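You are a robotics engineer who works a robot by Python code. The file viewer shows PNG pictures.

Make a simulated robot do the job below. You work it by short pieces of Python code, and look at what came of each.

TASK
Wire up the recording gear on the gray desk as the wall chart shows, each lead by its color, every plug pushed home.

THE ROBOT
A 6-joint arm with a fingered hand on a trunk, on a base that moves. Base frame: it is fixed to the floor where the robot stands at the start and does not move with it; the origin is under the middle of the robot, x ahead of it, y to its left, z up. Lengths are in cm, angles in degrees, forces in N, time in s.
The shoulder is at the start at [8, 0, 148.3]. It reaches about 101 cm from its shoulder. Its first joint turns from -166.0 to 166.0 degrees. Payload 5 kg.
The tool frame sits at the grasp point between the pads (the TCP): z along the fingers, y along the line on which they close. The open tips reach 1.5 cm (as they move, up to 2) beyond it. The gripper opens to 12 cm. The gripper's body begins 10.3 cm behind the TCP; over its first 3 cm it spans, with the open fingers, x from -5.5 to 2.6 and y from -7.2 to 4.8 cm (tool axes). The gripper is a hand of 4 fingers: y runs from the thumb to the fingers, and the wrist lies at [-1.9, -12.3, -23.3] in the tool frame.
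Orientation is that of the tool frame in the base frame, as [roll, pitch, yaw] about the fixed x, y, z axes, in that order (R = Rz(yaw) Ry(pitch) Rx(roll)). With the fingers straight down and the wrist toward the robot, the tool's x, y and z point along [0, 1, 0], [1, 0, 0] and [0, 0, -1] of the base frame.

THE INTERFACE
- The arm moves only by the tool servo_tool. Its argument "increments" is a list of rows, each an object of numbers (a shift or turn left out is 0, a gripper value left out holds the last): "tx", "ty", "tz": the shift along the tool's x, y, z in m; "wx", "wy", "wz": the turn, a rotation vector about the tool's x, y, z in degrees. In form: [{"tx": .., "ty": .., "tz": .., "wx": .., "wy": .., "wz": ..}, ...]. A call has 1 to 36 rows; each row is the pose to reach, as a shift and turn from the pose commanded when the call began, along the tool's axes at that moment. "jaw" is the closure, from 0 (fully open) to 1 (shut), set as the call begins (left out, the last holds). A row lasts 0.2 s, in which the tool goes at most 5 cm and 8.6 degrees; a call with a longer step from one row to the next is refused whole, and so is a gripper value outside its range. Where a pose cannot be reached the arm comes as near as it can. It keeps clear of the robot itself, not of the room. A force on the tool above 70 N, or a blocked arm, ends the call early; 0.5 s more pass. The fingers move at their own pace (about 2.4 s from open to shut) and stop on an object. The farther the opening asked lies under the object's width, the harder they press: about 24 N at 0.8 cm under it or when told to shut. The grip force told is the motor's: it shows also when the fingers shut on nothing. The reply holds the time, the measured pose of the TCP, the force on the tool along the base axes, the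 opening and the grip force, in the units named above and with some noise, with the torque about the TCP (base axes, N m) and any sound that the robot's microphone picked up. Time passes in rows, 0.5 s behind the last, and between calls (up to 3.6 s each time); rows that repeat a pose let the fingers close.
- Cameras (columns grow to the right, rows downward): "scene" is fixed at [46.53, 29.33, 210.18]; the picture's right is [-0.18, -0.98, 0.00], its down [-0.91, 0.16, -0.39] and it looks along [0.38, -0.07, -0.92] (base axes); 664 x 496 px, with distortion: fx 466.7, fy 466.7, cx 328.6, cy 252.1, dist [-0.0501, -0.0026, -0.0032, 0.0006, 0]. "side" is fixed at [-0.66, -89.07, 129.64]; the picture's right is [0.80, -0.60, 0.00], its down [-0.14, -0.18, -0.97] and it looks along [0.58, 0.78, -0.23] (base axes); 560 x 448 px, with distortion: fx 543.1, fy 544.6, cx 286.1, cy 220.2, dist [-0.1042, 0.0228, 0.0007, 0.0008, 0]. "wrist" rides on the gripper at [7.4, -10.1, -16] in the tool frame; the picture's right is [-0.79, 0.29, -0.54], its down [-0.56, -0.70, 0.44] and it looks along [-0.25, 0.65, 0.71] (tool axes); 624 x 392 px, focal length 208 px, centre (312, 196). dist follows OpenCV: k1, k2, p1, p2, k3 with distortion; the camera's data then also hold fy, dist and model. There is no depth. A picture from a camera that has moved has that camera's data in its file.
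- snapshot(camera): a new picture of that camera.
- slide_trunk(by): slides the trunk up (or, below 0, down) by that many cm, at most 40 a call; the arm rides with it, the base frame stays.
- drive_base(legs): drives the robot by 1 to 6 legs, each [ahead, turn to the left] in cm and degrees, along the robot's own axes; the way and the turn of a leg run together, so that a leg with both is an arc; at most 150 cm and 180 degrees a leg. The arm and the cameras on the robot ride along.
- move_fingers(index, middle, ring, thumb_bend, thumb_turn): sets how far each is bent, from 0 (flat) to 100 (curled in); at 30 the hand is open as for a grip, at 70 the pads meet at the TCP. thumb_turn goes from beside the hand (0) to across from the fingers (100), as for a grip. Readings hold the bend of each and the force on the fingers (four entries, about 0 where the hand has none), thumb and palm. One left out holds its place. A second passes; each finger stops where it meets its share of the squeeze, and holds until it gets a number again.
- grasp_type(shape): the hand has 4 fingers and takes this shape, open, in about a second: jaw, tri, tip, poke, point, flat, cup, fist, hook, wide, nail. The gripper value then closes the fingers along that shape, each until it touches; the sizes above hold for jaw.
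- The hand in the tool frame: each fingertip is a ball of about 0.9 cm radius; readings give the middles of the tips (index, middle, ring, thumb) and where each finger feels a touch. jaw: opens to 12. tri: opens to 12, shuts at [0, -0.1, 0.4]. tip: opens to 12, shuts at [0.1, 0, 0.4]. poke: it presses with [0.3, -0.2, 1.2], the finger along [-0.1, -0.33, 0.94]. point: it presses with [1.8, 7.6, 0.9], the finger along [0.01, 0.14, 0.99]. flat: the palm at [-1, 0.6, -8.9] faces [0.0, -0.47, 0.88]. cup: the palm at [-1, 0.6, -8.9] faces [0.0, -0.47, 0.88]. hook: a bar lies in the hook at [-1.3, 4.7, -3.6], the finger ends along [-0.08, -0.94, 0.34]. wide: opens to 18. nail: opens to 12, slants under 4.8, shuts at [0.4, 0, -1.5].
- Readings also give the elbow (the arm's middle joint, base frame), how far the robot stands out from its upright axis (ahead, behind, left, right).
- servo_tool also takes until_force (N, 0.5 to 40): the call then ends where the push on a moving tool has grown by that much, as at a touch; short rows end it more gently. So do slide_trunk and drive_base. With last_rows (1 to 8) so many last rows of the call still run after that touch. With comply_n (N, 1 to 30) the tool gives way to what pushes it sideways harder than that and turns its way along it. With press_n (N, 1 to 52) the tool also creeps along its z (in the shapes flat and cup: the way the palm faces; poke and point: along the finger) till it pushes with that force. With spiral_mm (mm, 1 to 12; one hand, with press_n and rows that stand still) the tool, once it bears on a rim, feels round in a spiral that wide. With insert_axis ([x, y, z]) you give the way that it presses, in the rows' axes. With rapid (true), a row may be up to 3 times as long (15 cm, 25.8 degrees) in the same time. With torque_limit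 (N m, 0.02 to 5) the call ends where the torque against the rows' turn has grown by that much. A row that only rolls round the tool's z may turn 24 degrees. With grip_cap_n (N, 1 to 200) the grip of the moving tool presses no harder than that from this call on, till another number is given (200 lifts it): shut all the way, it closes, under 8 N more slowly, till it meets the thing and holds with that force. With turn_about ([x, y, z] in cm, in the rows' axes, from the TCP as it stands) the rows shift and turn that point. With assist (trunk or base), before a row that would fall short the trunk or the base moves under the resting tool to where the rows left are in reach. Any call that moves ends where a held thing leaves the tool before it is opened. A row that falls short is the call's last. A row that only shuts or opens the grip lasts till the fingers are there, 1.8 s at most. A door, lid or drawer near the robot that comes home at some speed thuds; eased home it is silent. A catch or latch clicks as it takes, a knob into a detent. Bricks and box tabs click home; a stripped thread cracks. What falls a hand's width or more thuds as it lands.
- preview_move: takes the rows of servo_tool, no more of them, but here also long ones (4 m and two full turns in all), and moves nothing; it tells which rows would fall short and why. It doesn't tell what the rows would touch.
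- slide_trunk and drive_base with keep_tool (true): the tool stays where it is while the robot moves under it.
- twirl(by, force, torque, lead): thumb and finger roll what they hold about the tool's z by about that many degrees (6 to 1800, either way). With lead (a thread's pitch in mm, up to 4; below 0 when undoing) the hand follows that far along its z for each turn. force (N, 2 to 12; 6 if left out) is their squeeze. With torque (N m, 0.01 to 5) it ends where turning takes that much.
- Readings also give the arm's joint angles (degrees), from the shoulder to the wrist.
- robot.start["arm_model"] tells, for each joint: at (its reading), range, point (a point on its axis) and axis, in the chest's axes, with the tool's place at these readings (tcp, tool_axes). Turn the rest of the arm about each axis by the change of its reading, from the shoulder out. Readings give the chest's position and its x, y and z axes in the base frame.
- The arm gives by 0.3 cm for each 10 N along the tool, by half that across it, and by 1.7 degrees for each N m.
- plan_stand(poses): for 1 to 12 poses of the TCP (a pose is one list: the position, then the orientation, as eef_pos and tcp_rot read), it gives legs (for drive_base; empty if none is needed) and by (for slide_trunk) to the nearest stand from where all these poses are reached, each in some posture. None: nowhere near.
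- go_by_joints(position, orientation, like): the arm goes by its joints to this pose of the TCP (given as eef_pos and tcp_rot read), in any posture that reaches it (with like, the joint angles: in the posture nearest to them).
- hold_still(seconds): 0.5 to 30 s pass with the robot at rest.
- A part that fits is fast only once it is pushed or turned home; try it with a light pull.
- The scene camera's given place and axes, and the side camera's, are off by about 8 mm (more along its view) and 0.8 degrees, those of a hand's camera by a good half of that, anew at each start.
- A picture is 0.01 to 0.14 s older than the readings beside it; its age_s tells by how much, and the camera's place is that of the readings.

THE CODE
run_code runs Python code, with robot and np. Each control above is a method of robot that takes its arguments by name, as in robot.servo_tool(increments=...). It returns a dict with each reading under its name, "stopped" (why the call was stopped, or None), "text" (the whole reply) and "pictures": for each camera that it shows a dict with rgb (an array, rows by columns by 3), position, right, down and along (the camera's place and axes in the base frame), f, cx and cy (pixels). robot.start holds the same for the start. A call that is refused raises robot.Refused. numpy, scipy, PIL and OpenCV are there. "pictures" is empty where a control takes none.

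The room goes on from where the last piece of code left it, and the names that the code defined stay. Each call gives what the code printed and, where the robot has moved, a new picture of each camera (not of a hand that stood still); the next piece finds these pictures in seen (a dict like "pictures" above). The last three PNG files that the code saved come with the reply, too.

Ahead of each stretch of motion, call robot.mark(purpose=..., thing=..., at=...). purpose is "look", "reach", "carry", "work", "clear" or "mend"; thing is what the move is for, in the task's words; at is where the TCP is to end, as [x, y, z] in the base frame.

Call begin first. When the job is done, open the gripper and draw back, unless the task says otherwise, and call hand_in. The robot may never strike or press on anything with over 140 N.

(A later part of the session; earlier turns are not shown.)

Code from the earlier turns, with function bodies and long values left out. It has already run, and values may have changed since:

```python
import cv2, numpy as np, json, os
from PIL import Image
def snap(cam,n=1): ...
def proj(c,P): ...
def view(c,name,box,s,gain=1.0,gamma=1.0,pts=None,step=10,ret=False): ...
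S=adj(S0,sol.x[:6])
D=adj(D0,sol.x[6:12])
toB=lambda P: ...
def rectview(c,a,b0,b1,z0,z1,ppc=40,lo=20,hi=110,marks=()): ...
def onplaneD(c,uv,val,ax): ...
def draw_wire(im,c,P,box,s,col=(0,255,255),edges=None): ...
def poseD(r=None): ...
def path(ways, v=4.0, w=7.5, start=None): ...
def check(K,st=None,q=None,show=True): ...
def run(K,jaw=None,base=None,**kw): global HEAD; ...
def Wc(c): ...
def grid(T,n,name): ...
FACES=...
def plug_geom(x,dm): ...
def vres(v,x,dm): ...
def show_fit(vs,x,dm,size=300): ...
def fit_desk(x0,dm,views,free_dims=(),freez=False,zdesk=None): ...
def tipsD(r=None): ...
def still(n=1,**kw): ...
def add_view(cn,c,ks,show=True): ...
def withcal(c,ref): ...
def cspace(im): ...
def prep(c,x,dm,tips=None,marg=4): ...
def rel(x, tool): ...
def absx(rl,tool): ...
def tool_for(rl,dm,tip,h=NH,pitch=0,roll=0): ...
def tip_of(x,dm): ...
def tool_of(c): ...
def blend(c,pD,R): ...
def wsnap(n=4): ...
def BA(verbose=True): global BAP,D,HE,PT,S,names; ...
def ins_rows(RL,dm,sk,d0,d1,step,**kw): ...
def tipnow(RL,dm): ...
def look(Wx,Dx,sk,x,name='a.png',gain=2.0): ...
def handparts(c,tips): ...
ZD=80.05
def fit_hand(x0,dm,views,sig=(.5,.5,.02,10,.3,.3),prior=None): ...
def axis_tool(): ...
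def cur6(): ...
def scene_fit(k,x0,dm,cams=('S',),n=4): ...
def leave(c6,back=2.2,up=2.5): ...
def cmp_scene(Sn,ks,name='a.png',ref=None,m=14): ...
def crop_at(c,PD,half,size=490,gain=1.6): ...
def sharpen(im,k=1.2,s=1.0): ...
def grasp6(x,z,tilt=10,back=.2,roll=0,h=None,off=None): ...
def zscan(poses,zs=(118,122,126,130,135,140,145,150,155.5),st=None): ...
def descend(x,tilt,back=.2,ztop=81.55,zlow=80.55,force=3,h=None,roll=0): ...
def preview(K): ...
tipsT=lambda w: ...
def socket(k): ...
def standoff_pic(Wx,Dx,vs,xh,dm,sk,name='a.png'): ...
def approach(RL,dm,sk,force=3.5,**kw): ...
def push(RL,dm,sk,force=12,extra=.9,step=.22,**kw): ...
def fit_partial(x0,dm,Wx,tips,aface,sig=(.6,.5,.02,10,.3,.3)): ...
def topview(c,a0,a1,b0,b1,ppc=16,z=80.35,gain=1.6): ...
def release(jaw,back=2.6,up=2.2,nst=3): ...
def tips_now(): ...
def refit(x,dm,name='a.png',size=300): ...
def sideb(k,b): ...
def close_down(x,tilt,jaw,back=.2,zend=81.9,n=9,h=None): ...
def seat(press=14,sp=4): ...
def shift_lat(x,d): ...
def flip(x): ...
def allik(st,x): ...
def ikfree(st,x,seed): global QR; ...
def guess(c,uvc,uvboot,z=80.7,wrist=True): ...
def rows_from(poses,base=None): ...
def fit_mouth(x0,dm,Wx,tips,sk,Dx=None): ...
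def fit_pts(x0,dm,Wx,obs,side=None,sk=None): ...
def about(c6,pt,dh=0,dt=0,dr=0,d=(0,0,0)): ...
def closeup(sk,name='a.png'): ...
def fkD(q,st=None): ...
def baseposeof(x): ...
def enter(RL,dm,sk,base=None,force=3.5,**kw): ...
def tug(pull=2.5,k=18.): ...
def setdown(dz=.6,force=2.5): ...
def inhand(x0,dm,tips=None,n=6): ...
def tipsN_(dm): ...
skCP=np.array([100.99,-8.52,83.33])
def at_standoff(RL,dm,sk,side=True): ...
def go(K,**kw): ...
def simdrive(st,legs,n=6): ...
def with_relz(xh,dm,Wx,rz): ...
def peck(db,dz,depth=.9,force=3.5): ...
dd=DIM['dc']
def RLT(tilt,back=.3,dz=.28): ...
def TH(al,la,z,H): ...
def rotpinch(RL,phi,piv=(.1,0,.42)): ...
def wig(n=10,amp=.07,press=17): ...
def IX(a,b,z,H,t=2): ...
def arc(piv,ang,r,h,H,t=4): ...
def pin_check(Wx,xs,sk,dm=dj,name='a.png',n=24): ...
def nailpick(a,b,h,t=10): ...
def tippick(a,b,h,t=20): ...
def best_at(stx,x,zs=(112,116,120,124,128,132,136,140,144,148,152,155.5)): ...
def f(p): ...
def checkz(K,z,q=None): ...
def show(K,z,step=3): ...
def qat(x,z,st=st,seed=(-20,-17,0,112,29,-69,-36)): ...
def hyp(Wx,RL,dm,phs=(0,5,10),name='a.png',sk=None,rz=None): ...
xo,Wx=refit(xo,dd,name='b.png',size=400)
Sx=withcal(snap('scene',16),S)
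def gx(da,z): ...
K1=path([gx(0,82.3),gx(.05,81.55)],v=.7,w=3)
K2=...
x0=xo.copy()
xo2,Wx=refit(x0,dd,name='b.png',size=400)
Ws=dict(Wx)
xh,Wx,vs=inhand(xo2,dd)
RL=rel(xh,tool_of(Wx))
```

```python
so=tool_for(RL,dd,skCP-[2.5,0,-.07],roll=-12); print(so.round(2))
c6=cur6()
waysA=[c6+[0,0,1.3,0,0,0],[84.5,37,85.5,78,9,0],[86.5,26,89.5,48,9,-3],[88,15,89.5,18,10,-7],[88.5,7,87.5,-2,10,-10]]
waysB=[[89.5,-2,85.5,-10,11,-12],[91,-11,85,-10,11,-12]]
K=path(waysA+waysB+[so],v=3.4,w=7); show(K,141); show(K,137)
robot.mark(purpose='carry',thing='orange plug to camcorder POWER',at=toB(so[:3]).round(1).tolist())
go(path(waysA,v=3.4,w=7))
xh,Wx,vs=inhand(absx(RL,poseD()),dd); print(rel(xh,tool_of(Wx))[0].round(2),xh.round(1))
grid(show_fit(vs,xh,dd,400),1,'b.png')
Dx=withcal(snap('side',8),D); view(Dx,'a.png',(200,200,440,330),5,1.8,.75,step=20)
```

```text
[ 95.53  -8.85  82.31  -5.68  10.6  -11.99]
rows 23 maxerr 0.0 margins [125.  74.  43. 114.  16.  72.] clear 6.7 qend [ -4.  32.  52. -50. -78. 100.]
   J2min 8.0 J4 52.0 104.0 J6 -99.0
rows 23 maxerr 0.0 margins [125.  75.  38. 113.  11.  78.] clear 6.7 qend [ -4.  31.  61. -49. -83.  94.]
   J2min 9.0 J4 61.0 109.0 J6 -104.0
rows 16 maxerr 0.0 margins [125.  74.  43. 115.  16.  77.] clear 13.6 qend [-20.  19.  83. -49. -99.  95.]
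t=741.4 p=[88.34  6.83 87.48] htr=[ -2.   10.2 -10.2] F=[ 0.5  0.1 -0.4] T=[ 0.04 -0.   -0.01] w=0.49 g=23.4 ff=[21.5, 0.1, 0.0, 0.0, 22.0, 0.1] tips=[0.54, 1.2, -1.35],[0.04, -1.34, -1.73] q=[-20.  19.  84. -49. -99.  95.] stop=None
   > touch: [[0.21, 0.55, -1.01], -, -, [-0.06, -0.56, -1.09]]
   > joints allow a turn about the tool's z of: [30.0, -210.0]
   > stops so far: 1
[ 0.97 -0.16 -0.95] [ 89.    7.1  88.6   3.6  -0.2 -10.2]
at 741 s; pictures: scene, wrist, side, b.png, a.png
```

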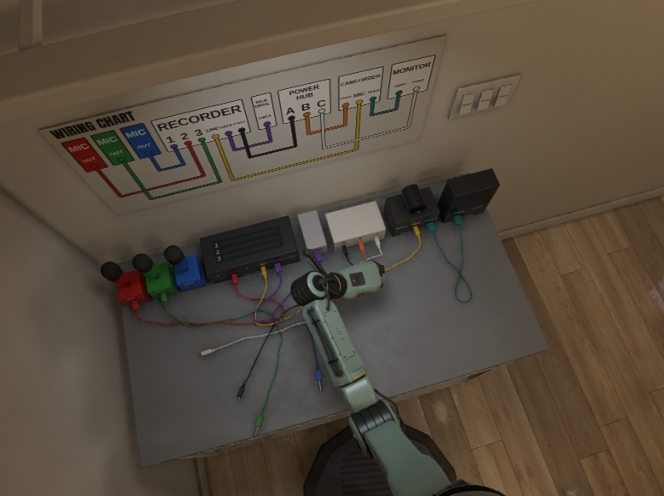

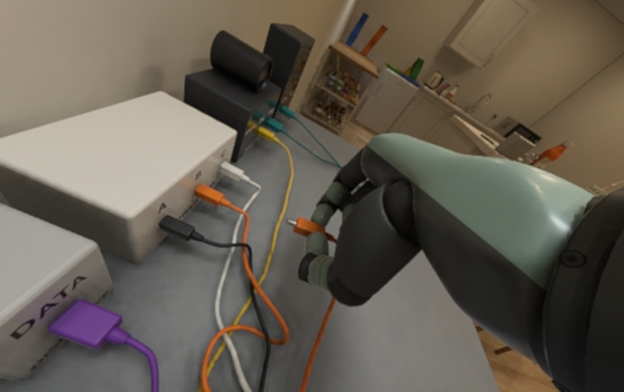

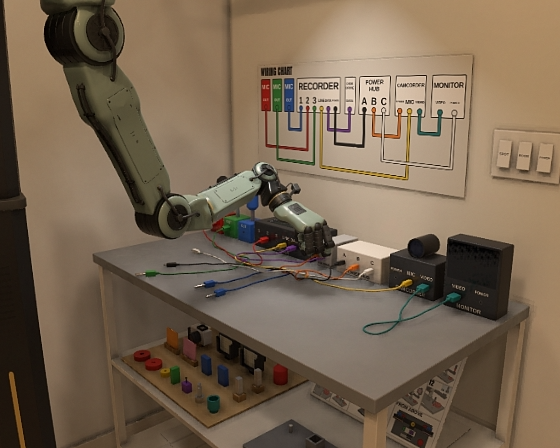

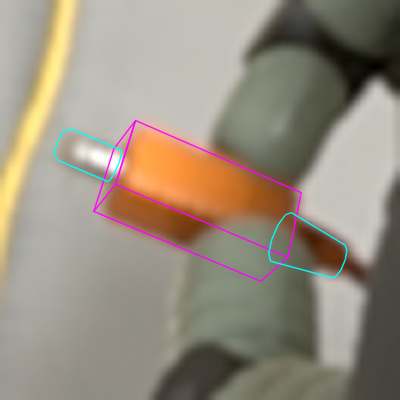

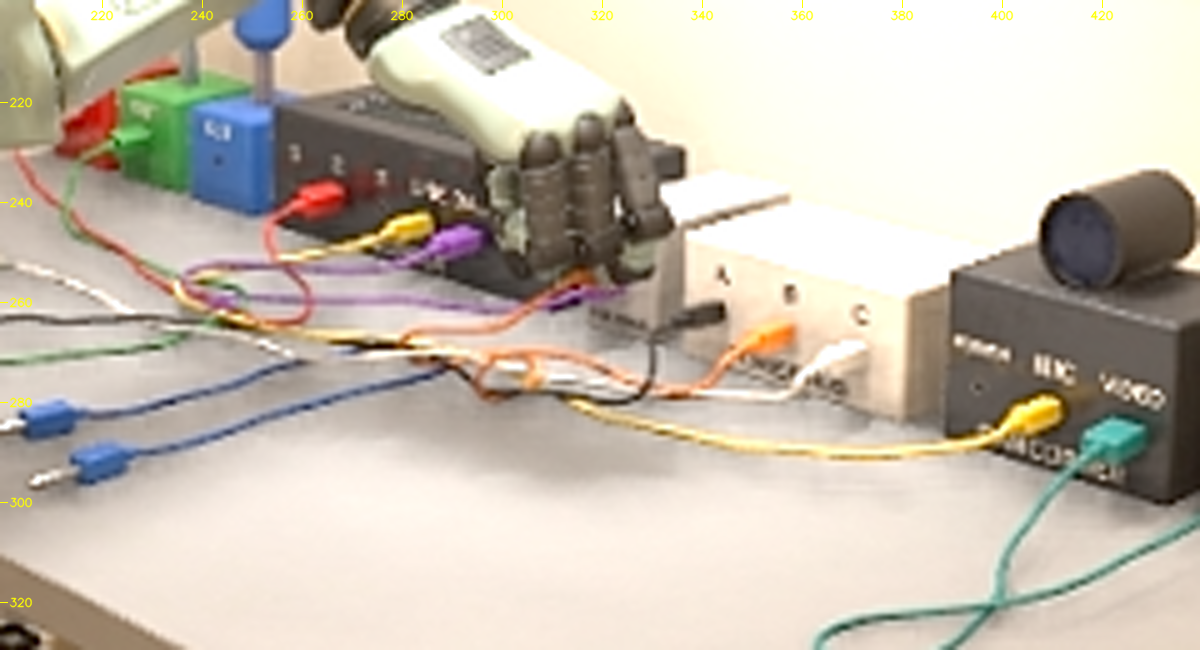

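```python
waysB=[[88.7,1,85,-10,11,-12],[89.5,-6,84,-12,11,-12],[90.5,-11.5,84,-12,11,-12]]
K=path(waysB,v=1.0,w=3); check(K)
run(K,until_force=4)
xh,Wx,vs=inhand(absx(RL,poseD()),dd); print(rel(xh,tool_of(Wx))[0].round(2),xh.round(1))
grid(show_fit(vs,xh,dd,400),1,'b.png')
Dx=withcal(snap('side',8),D); view(Dx,'a.png',(200,200,440,330),5,1.8,.75,step=20)
Sx=withcal(snap('scene',12),S); Image.fromarray(topview(Sx,54,104,-14,62,ppc=14)).save('c.png')
```

```text
rows 21 maxerr 0.0 margins [144.  85.  63. 114.  16.  71.] clear 7.6 qend [ -2.  26.  65. -50. -85.  98.]
t=749.5 p=[ 90.75 -11.35  83.92] htr=[-12.2  11.  -12.1] F=[ 0.2  0.9 -0.1] T=[ 0.01 -0.    0.  ] w=0.49 g=24.1 ff=[21.3, 0.0, 0.1, 0.0, 22.1, 0.1] tips=[0.54, 1.2, -1.35],[0.04, -1.34, -1.73] q=[ -2.  27.  65. -50. -85.  98.] stop=None
   > touch: [[0.22, 0.59, -1.0], -, -, [-0.16, -0.65, -1.04]]
   > joints allow a turn about the tool's z of: [50.0, -210.0]
   > stops so far: 1
[ 0.95 -0.14 -0.93] [ 91.5 -11.3  85.   -8.1   0.4 -12.1]
at 749 s; pictures: scene, wrist, side, b.png, a.png, c.png
```

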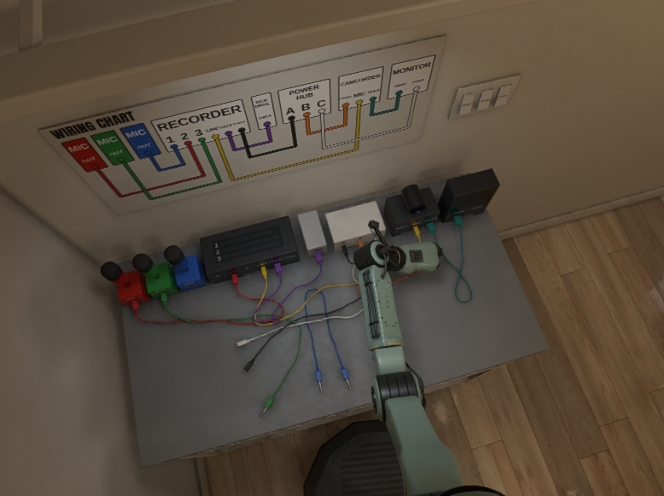

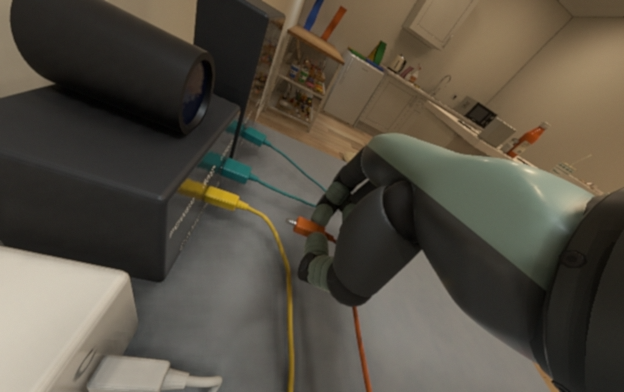

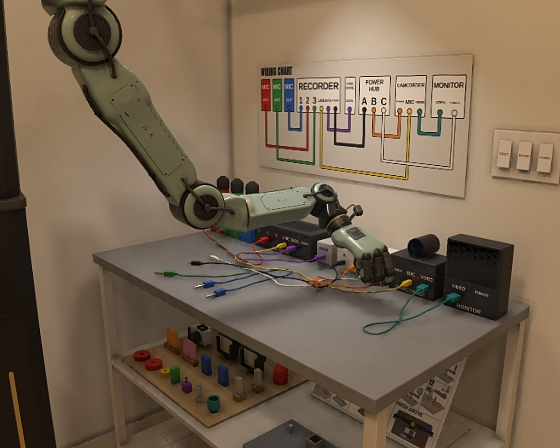

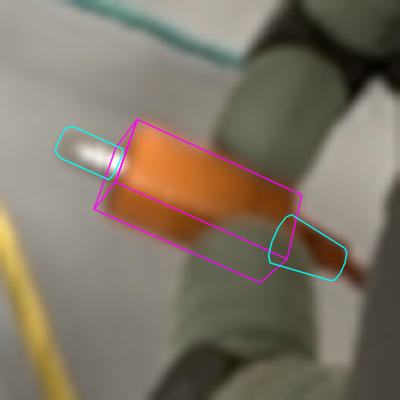

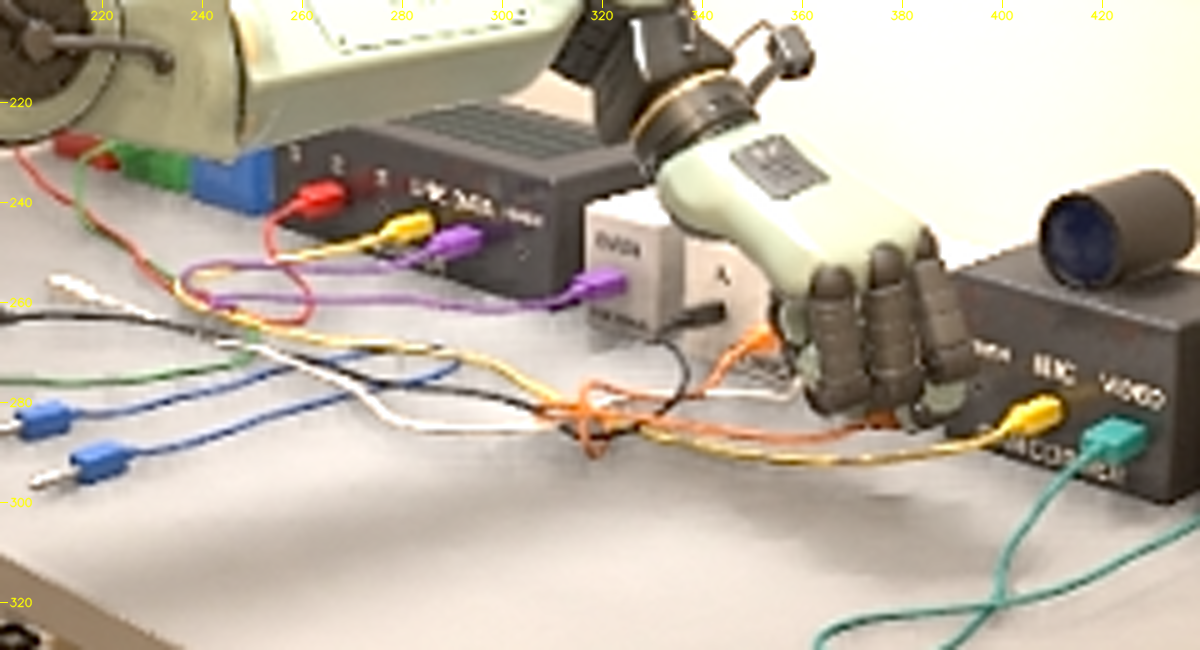

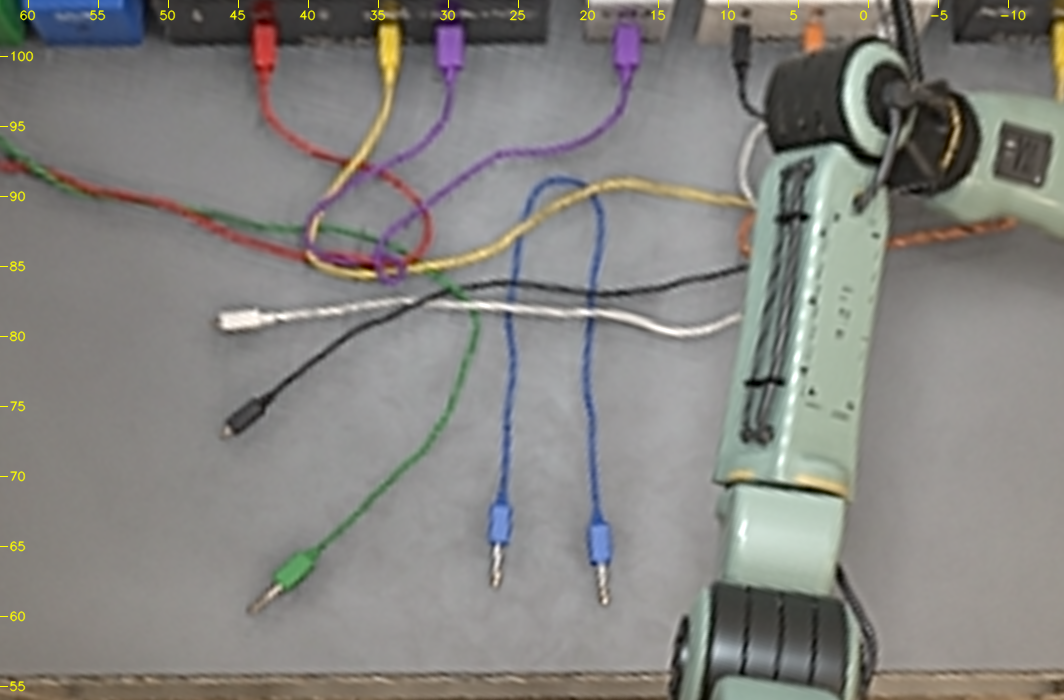

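```python
RL=rel(xh,tool_of(Wx))
so=tool_for(RL,dd,skCP-[2.5,0,-.07],roll=-12); print(so.round(2))
go(path([[92.5,-9.6,83.2,-7,11,-12],so],v=1.6,w=3))
Wx=wsnap(10); xs_=hyp(Wx,RL,dd,(0,6,12),sk=skCP)
Image.fromarray(rectview(Wc(Wx),100.99,-5,-16,80,88,ppc=50,lo=20,hi=110,marks=[(skCP[1],skCP[2])])).save('b.png')
```

```text
[ 95.41  -8.84  82.37  -3.72  10.68 -11.98]
rows 5 maxerr 0.0 margins [160.  93.  53. 114.  31.  74.] clear 6.8 qend [ -4.  31.  55. -50. -77.  98.]
t=750.9 p=[95.32 -8.81 82.39] htr=[ -3.9  10.7 -11.9] F=[-0.8  1.7  0.7] T=[ 0.01 -0.   -0.02] w=0.49 g=24.0 ff=[21.4, 0.0, 0.0, 0.1, 21.9, 0.0] tips=[0.54, 1.2, -1.35],[0.04, -1.34, -1.73] q=[ -4.  30.  56. -50. -77.  98.] stop=None
   > touch: [[0.24, 0.62, -1.03], -, -, [-0.18, -0.59, -1.09]]
   > joints allow a turn about the tool's z of: [30.0, -180.0]
   > stops so far: 1
0 [ 96.    -8.5   83.46   1.04   0.12 -11.76] tip-sk [-2.69  0.07  0.14] 2049
6 [ 96.08  -8.47  83.46   4.67   6.1  -11.84] tip-sk [-2.63  0.24  0.38] 1843
12 [ 96.2   -8.44  83.47   9.29  12.08 -11.84] tip-sk [-2.58  0.44  0.62] 1579
at 751 s; pictures: scene, wrist, side, a.png, b.png
```

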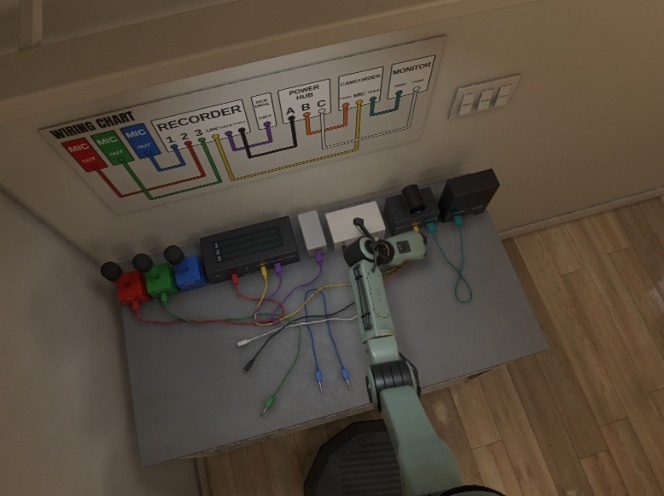

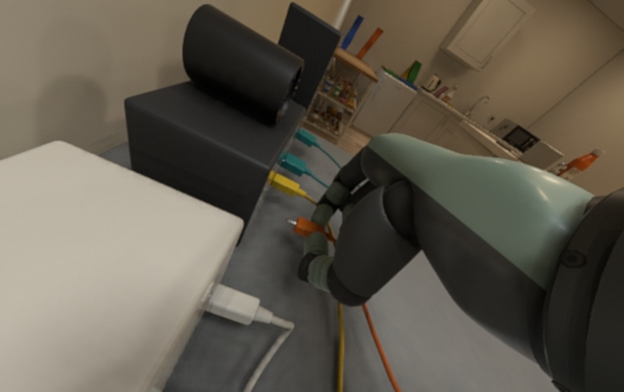

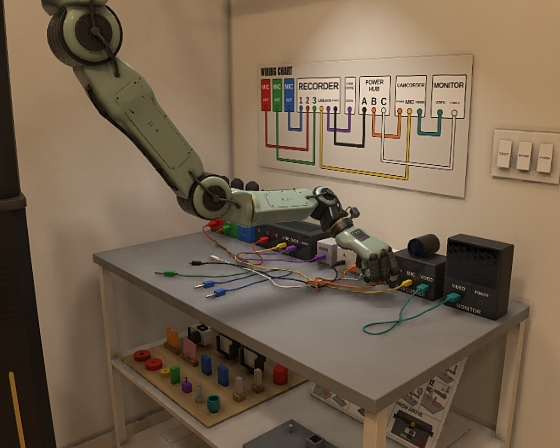

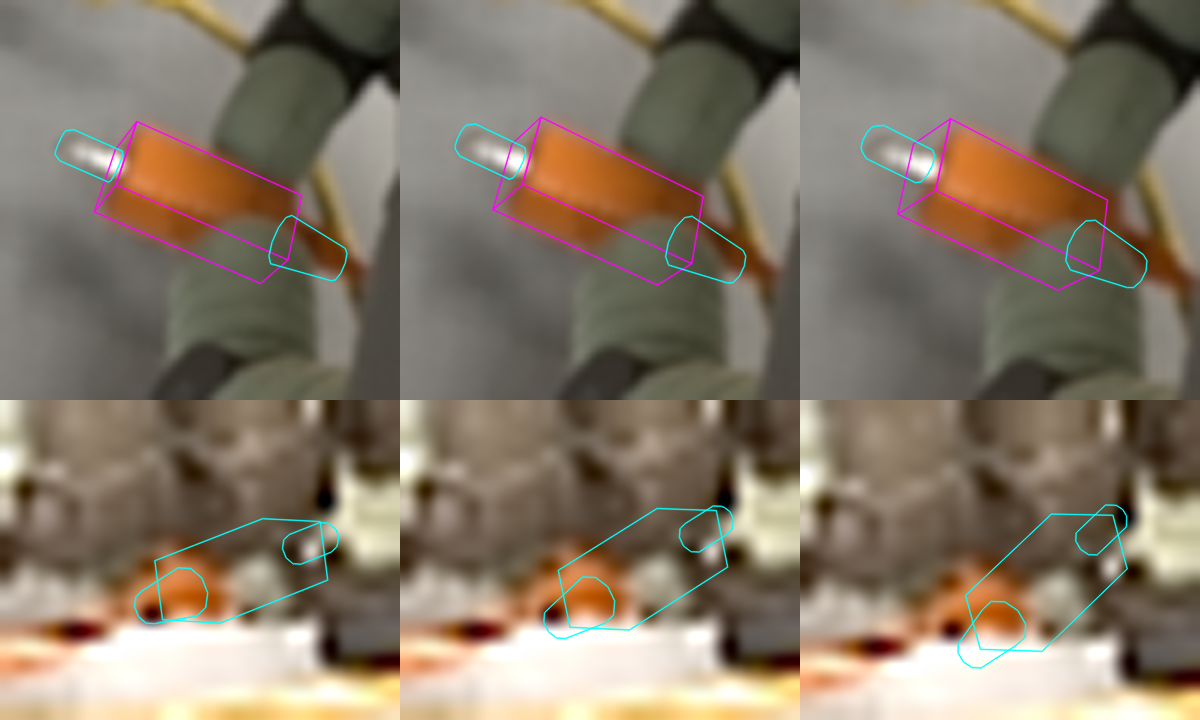

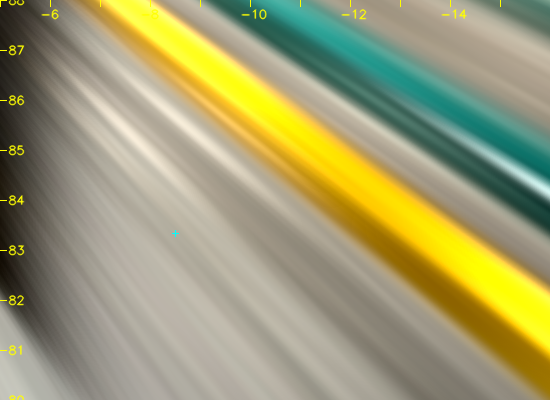

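```python
Ws=dict(Wx); Ws['rgb']=sharpen(Wx['rgb'].astype(np.float32),.7)
box=(280,208,340,252); s=16
def wire(c,x,dm,box,s,im):
    B,pin,boot,R=plug_geom(x,dm); ed=set()
    for f,n in FACES:
        if (c['position']-B[list(f)].mean(0))@(R@n)>0:
            for i in range(4): ed.add((f[i],f[(i+1)%4]))
    draw_wire(im,c,B,box,s,(255,0,255),list(ed))
    for P in (pin,boot):
        uv=(proj(c,P)-box[:2]+.5)*s-.5; cv2.polylines(im,[cv2.convexHull(np.round(uv*16).astype(np.int32))],True,(0,255,255),1,cv2.LINE_AA,4)
    return im
view(Ws,'b.png',box,s,1.7,.8,step=10)
xs_=hyp(Wx,RL,dd,(-8,-4,0),sk=skCP)
```

```text
-8 [ 95.91  -8.52  83.45  -5.96  -7.9  -11.87] tip-sk [-2.81 -0.23 -0.19] 2226
-4 [ 95.96  -8.51  83.46  -2.15  -3.91 -11.85] tip-sk [-2.74 -0.07 -0.03] 2159
0 [ 96.    -8.5   83.46   1.04   0.12 -11.76] tip-sk [-2.69  0.07  0.14] 2049
at 751 s; pictures: b.png, a.png
```

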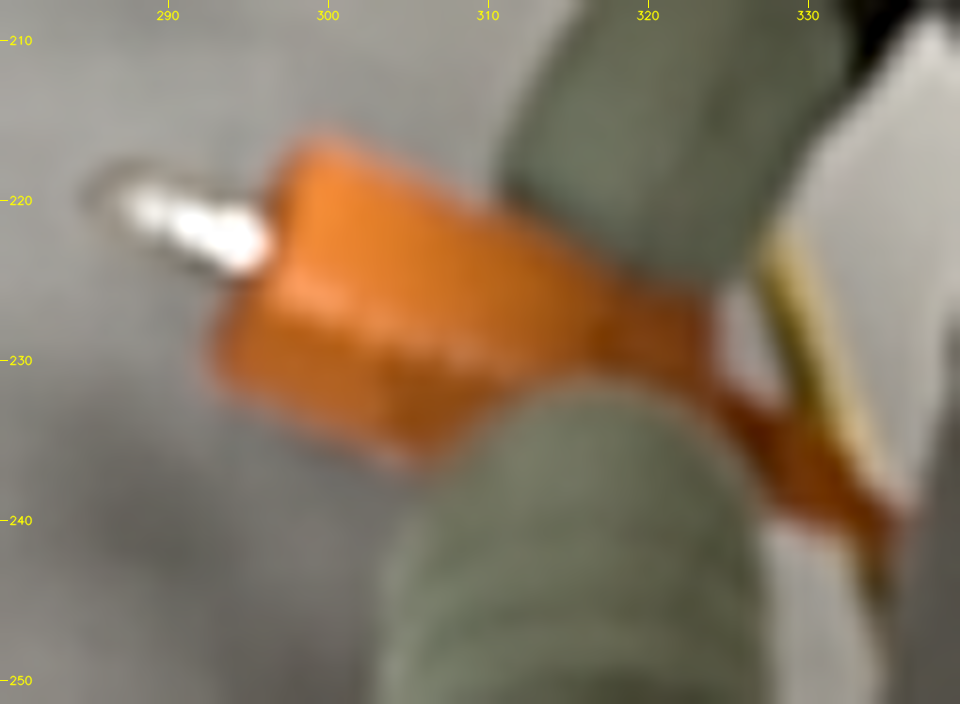

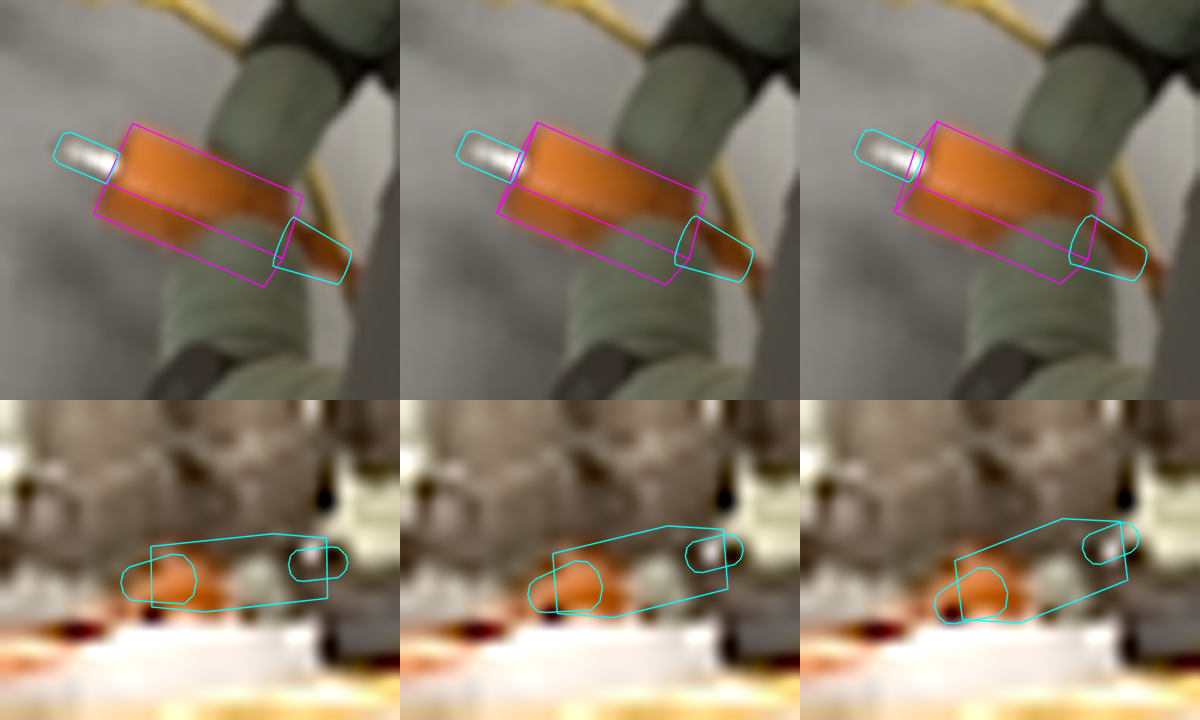

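```python
xh=.75*xs_[2]+.25*xs_[1]; RL=rel(xh,tool_of(Wx)); sk=skCP.copy(); sk[2]=83.38
robot.mark(purpose='work',thing='orange plug into camcorder POWER',at=toB(tool_for(RL,dd,sk+[.9,0,0],roll=-12)[:3]).round(1).tolist())
enter(RL,dd,sk,base=tool_of(Wx),roll=-12)
Wx=wsnap(10); x1=absx(RL,tool_of(Wx)); print(tool_of(Wx)[0].round(2),(tip_of(x1,dd)-sk).round(2))
Ws=dict(Wx); Ws['rgb']=sharpen(Wx['rgb'].astype(np.float32),.7)
view(Ws,'a.png',(270,195,340,255),14,1.6,.8,step=10,pts=[proj(Wc(Wx),toB(sk))[0],proj(Wc(Wx),toB(tip_of(x1,dd)))[0]])
```

```text
rows 15 maxerr 0.0 margins [160.  86.  39. 113.  38.  68.] clear 6.8 qend [ -4.  38.  41. -51. -73. 104.]
t=754.1 p=[98.16 -8.91 82.29] htr=[ -4.   11.3 -12. ] F=[-0.3  0.7  0.3] T=[ 0.02 -0.04 -0.04] w=0.49 g=23.7 ff=[21.5, 0.1, 0.0, 0.0, 22.1, 0.1] tips=[0.54, 1.2, -1.35],[0.04, -1.34, -1.73] q=[ -4.  37.  44. -51. -74. 103.] stop=stopped in row 13: the force on the tool changed by as much as was asked; the commanded pose now lies on the row's line, as far along as the tool got
   > touch: [[0.21, 0.6, -0.98], -, -, [-0.14, -0.57, -1.13]]
   > joints allow a turn about the tool's z of: [20.0, -160.0]
   > stops so far: 1
   > stopped in row 13: the force on the tool changed by as much as was asked; the commanded pose now lies on the row's line, as far along as the tool got
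tip-sk [ 0.22 -0.07 -0.07]
[98.17 -9.   82.33] [ 0.23 -0.14 -0.03]
at 754 s; pictures: scene, wrist, side, a.png
```

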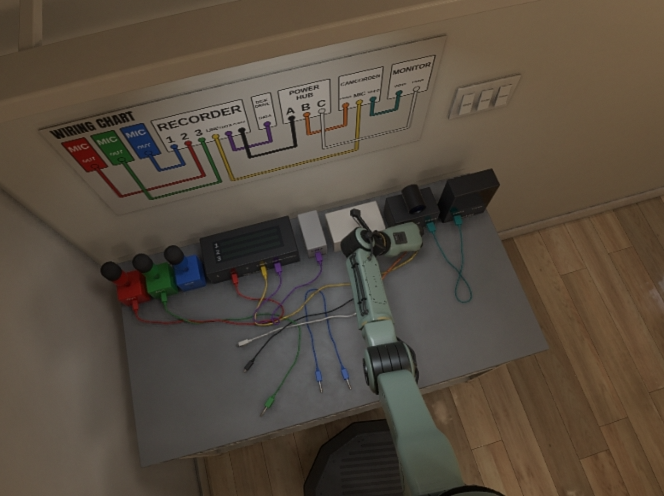

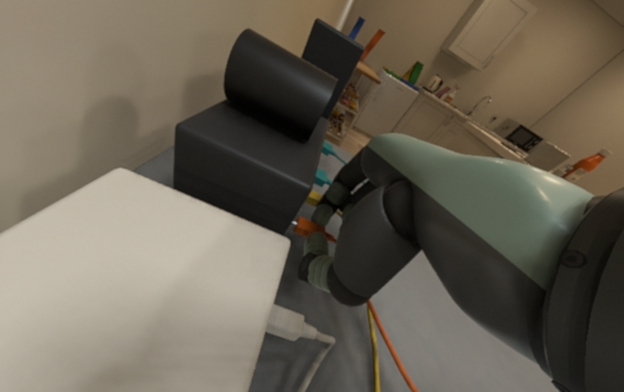

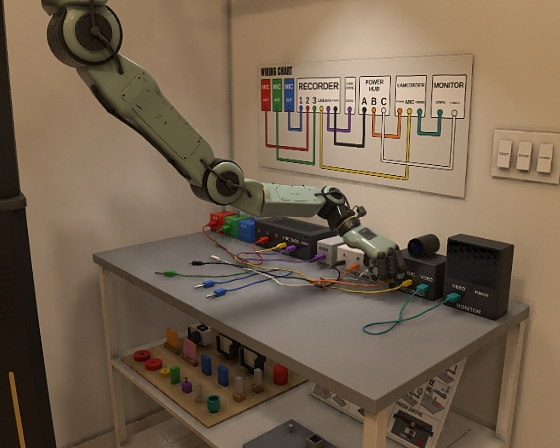

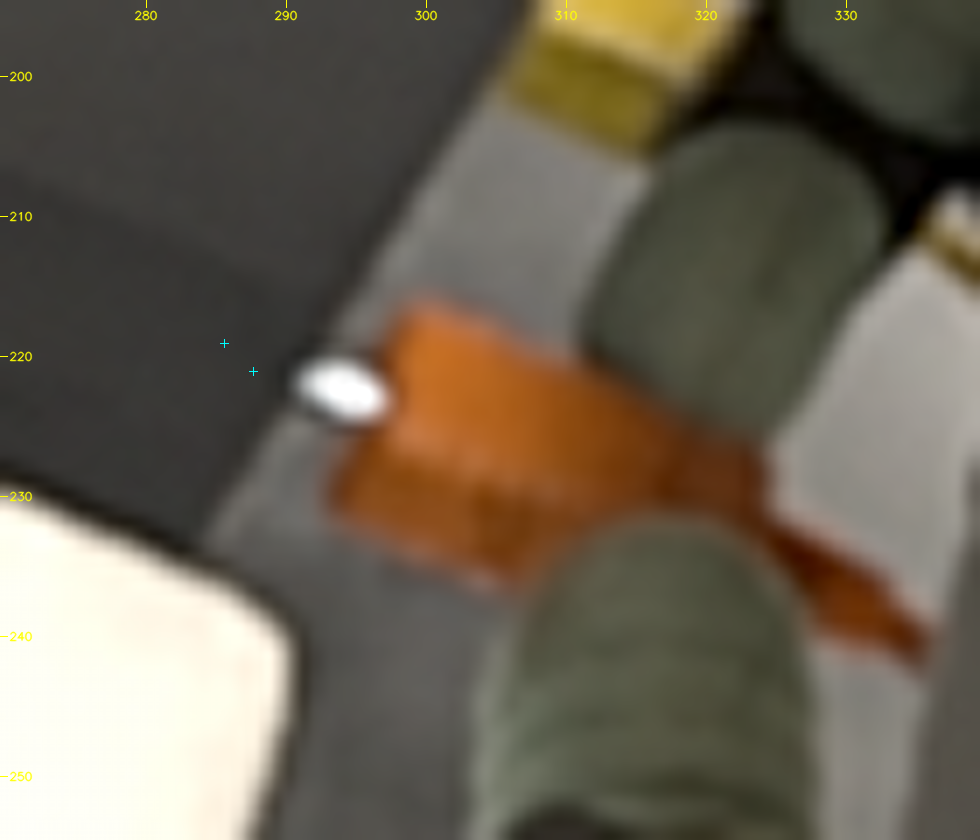

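```python
still(3,press_n=7,insert_axis=axis_tool())
Wx=wsnap(10); x1=absx(RL,tool_of(Wx)); print(tool_of(Wx)[0].round(2),(tip_of(x1,dd)-sk).round(2))
Ws=dict(Wx); Ws['rgb']=sharpen(Wx['rgb'].astype(np.float32),.7)
view(Ws,'a.png',(270,195,340,255),14,1.6,.8,step=10,pts=[proj(Wc(Wx),toB(sk))[0],proj(Wc(Wx),toB(tip_of(x1,dd)))[0]])
```

```text
t=755.0 p=[98.4  -9.   82.19] htr=[ -4.1  11.2 -12. ] F=[-5.4  0.4  0.3] T=[ 0.06 -0.09 -0.03] w=0.49 g=24.5 ff=[21.3, 0.1, 0.0, 0.1, 21.7, 0.0] tips=[0.54, 1.2, -1.35],[0.04, -1.34, -1.73] q=[ -4.  37.  43. -51. -74. 103.] stop=None
   > mean force: [-4.1, -0.32, 0.63]
   > touch: [[0.06, 0.59, -0.99], -, -, [-0.05, -0.6, -1.13]]
   > joints allow a turn about the tool's z of: [10.0, -160.0]
   > stops so far: 1
[98.36 -9.03 82.18] [ 0.42 -0.18 -0.18]
at 755 s; pictures: scene, wrist, side, a.png
```

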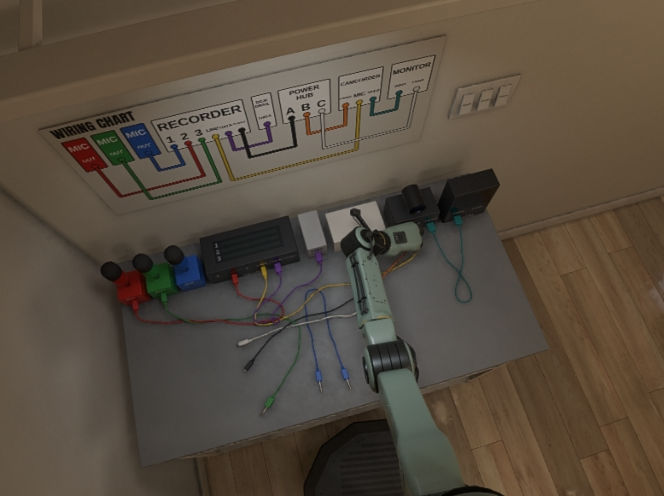

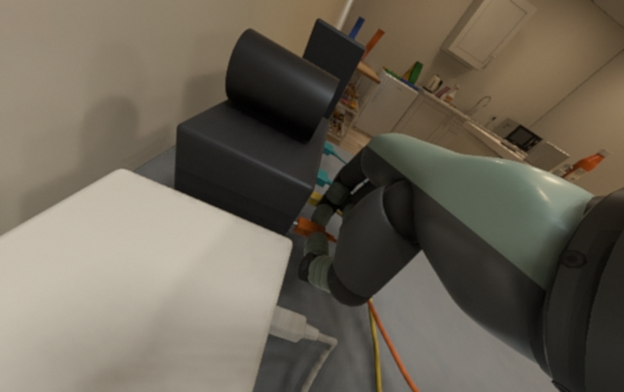

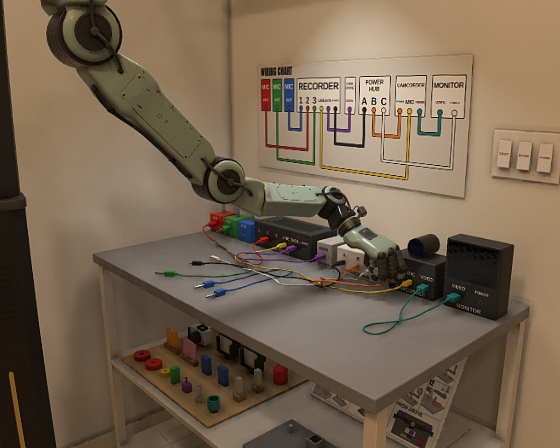

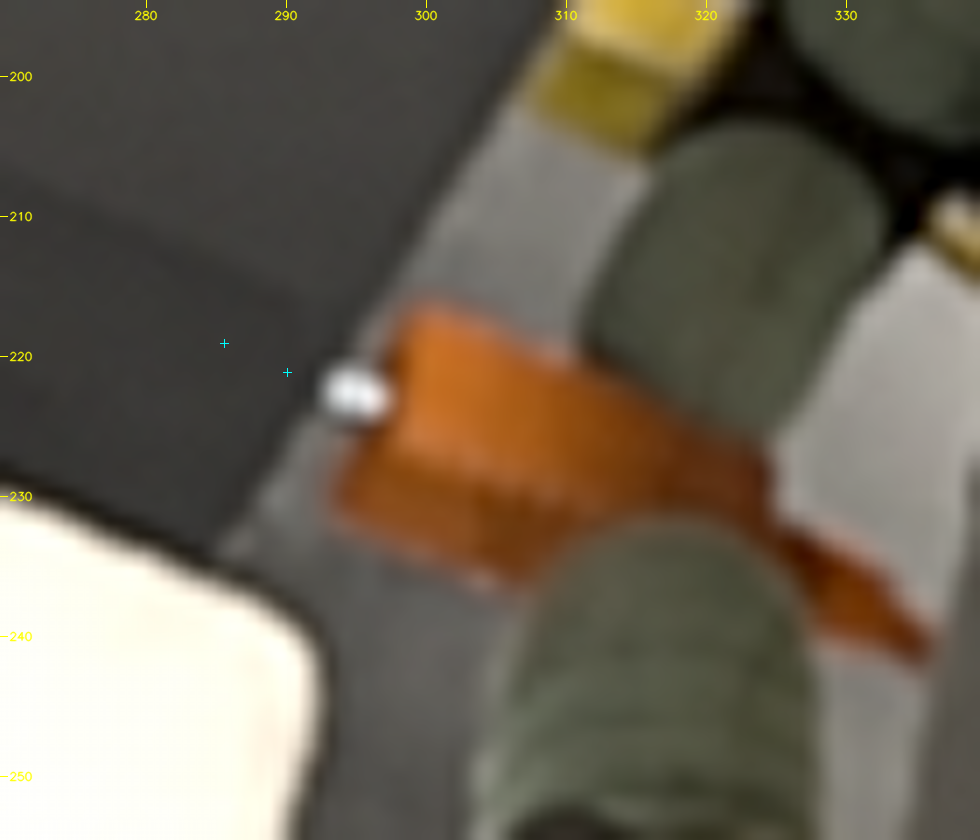

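```python
r=wig(10,.07,17); print((tipnow(RL,dd)-sk).round(2))
Wx=wsnap(10); x1=absx(RL,tool_of(Wx))
Ws=dict(Wx); Ws['rgb']=sharpen(Wx['rgb'].astype(np.float32),.7)
view(Ws,'a.png',(270,195,340,255),14,1.6,.8,step=10,pts=[proj(Wc(Wx),toB(sk))[0],proj(Wc(Wx),toB(tip_of(x1,dd)))[0]])
```

```text
t=757.1 p=[99.12 -8.97 82.28] htr=[ -4.2  11.8 -12. ] F=[-16.2   1.    0.8] T=[ 0.01 -0.25  0.  ] w=0.56 g=24.0 ff=[21.8, 0.1, 0.0, 0.0, 21.8, 0.0] tips=[0.56, 1.14, -1.56],[-0.1, -1.32, -1.8] q=[ -4.  40.  39. -52. -72. 105.] stop=None
   > touch: [[0.41, 0.63, -1.42], -, -, [0.08, -0.59, -1.52]]
   > joints allow a turn about the tool's z of: [10.0, -160.0]
   > heard: snap
   > stops so far: 1
[ 1.17 -0.13 -0.06]
at 757 s; pictures: scene, wrist, side, a.png
```

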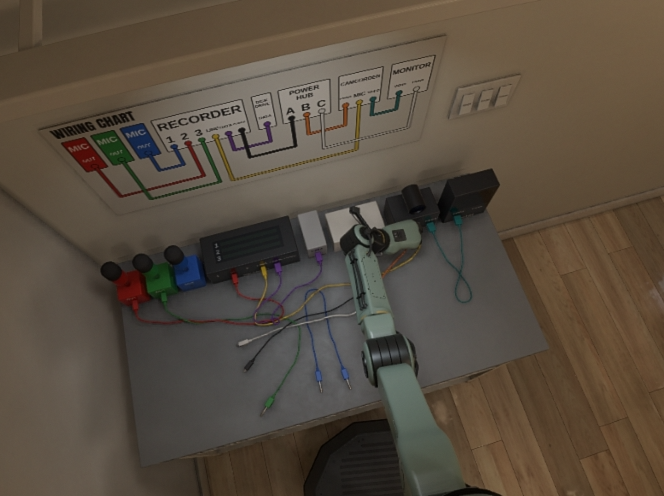

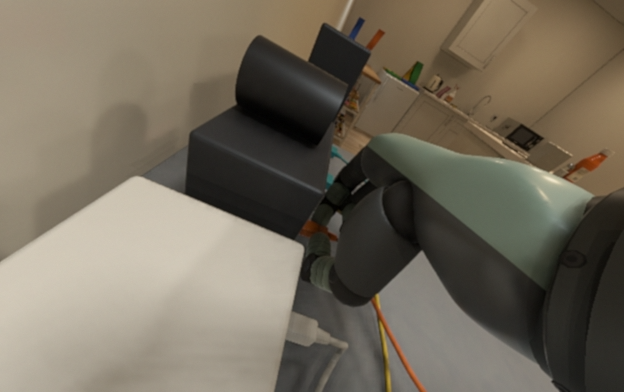

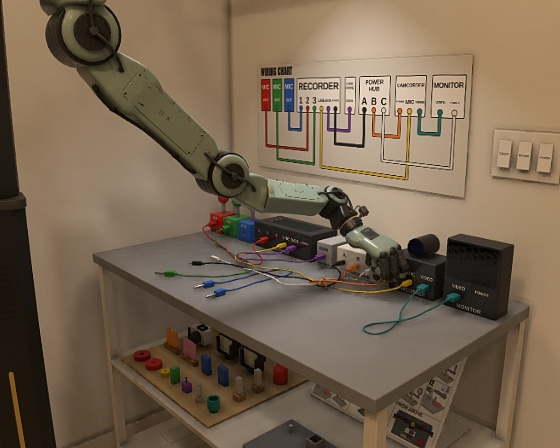

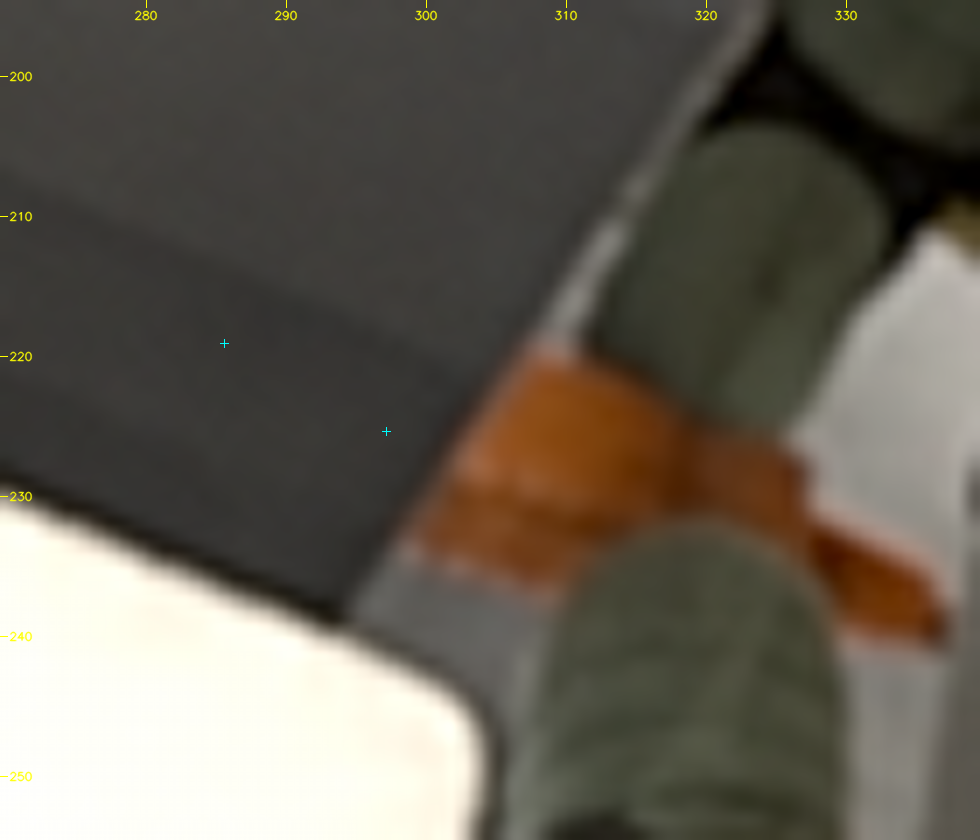

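```python
robot.mark(purpose='work',thing='orange plug in camcorder POWER: light pull',at=toB(cur6()[:3]-[.9,0,0]).round(1).tolist())
tug(3.0,17.); print((tipnow(RL,dd)-sk).round(2))
Sx=withcal(snap('scene',24),S)
Image.fromarray(topview(Sx,58,92,14,52,ppc=26,gain=1.8)).save('b.png')
xk2,_,vs=fit_desk(np.array([74.3,44.2,80.52,137,0,0.]),dd,[(Sx,None)],zdesk=ZD); print(xk2.round(2))
grid(show_fit(vs,xk2,dd,300),1,'a.png')
```

```text
t=758.2 p=[98.86 -8.82 82.35] htr=[ -3.8  11.7 -12.1] F=[ 2.4 -0.4  0.6] T=[ 0.    0.03 -0.06] w=0.57 g=24.0 ff=[25.9, 0.1, 0.1, 0.1, 21.4, 0.0] tips=[0.56, 1.14, -1.56],[0.05, -1.32, -1.59] q=[ -4.  38.  42. -51. -73. 104.] stop=None
   > touch: [[0.41, 0.6, -1.25], -, -, [0.13, -0.61, -1.48]]
   > joints allow a turn about the tool's z of: [10.0, -160.0]
   > stops so far: 1
[0.91 0.04 0.01]
[ 74.46  44.25  80.52 128.33   0.     0.  ]
at 758 s; pictures: scene, wrist, side, b.png, a.png
```

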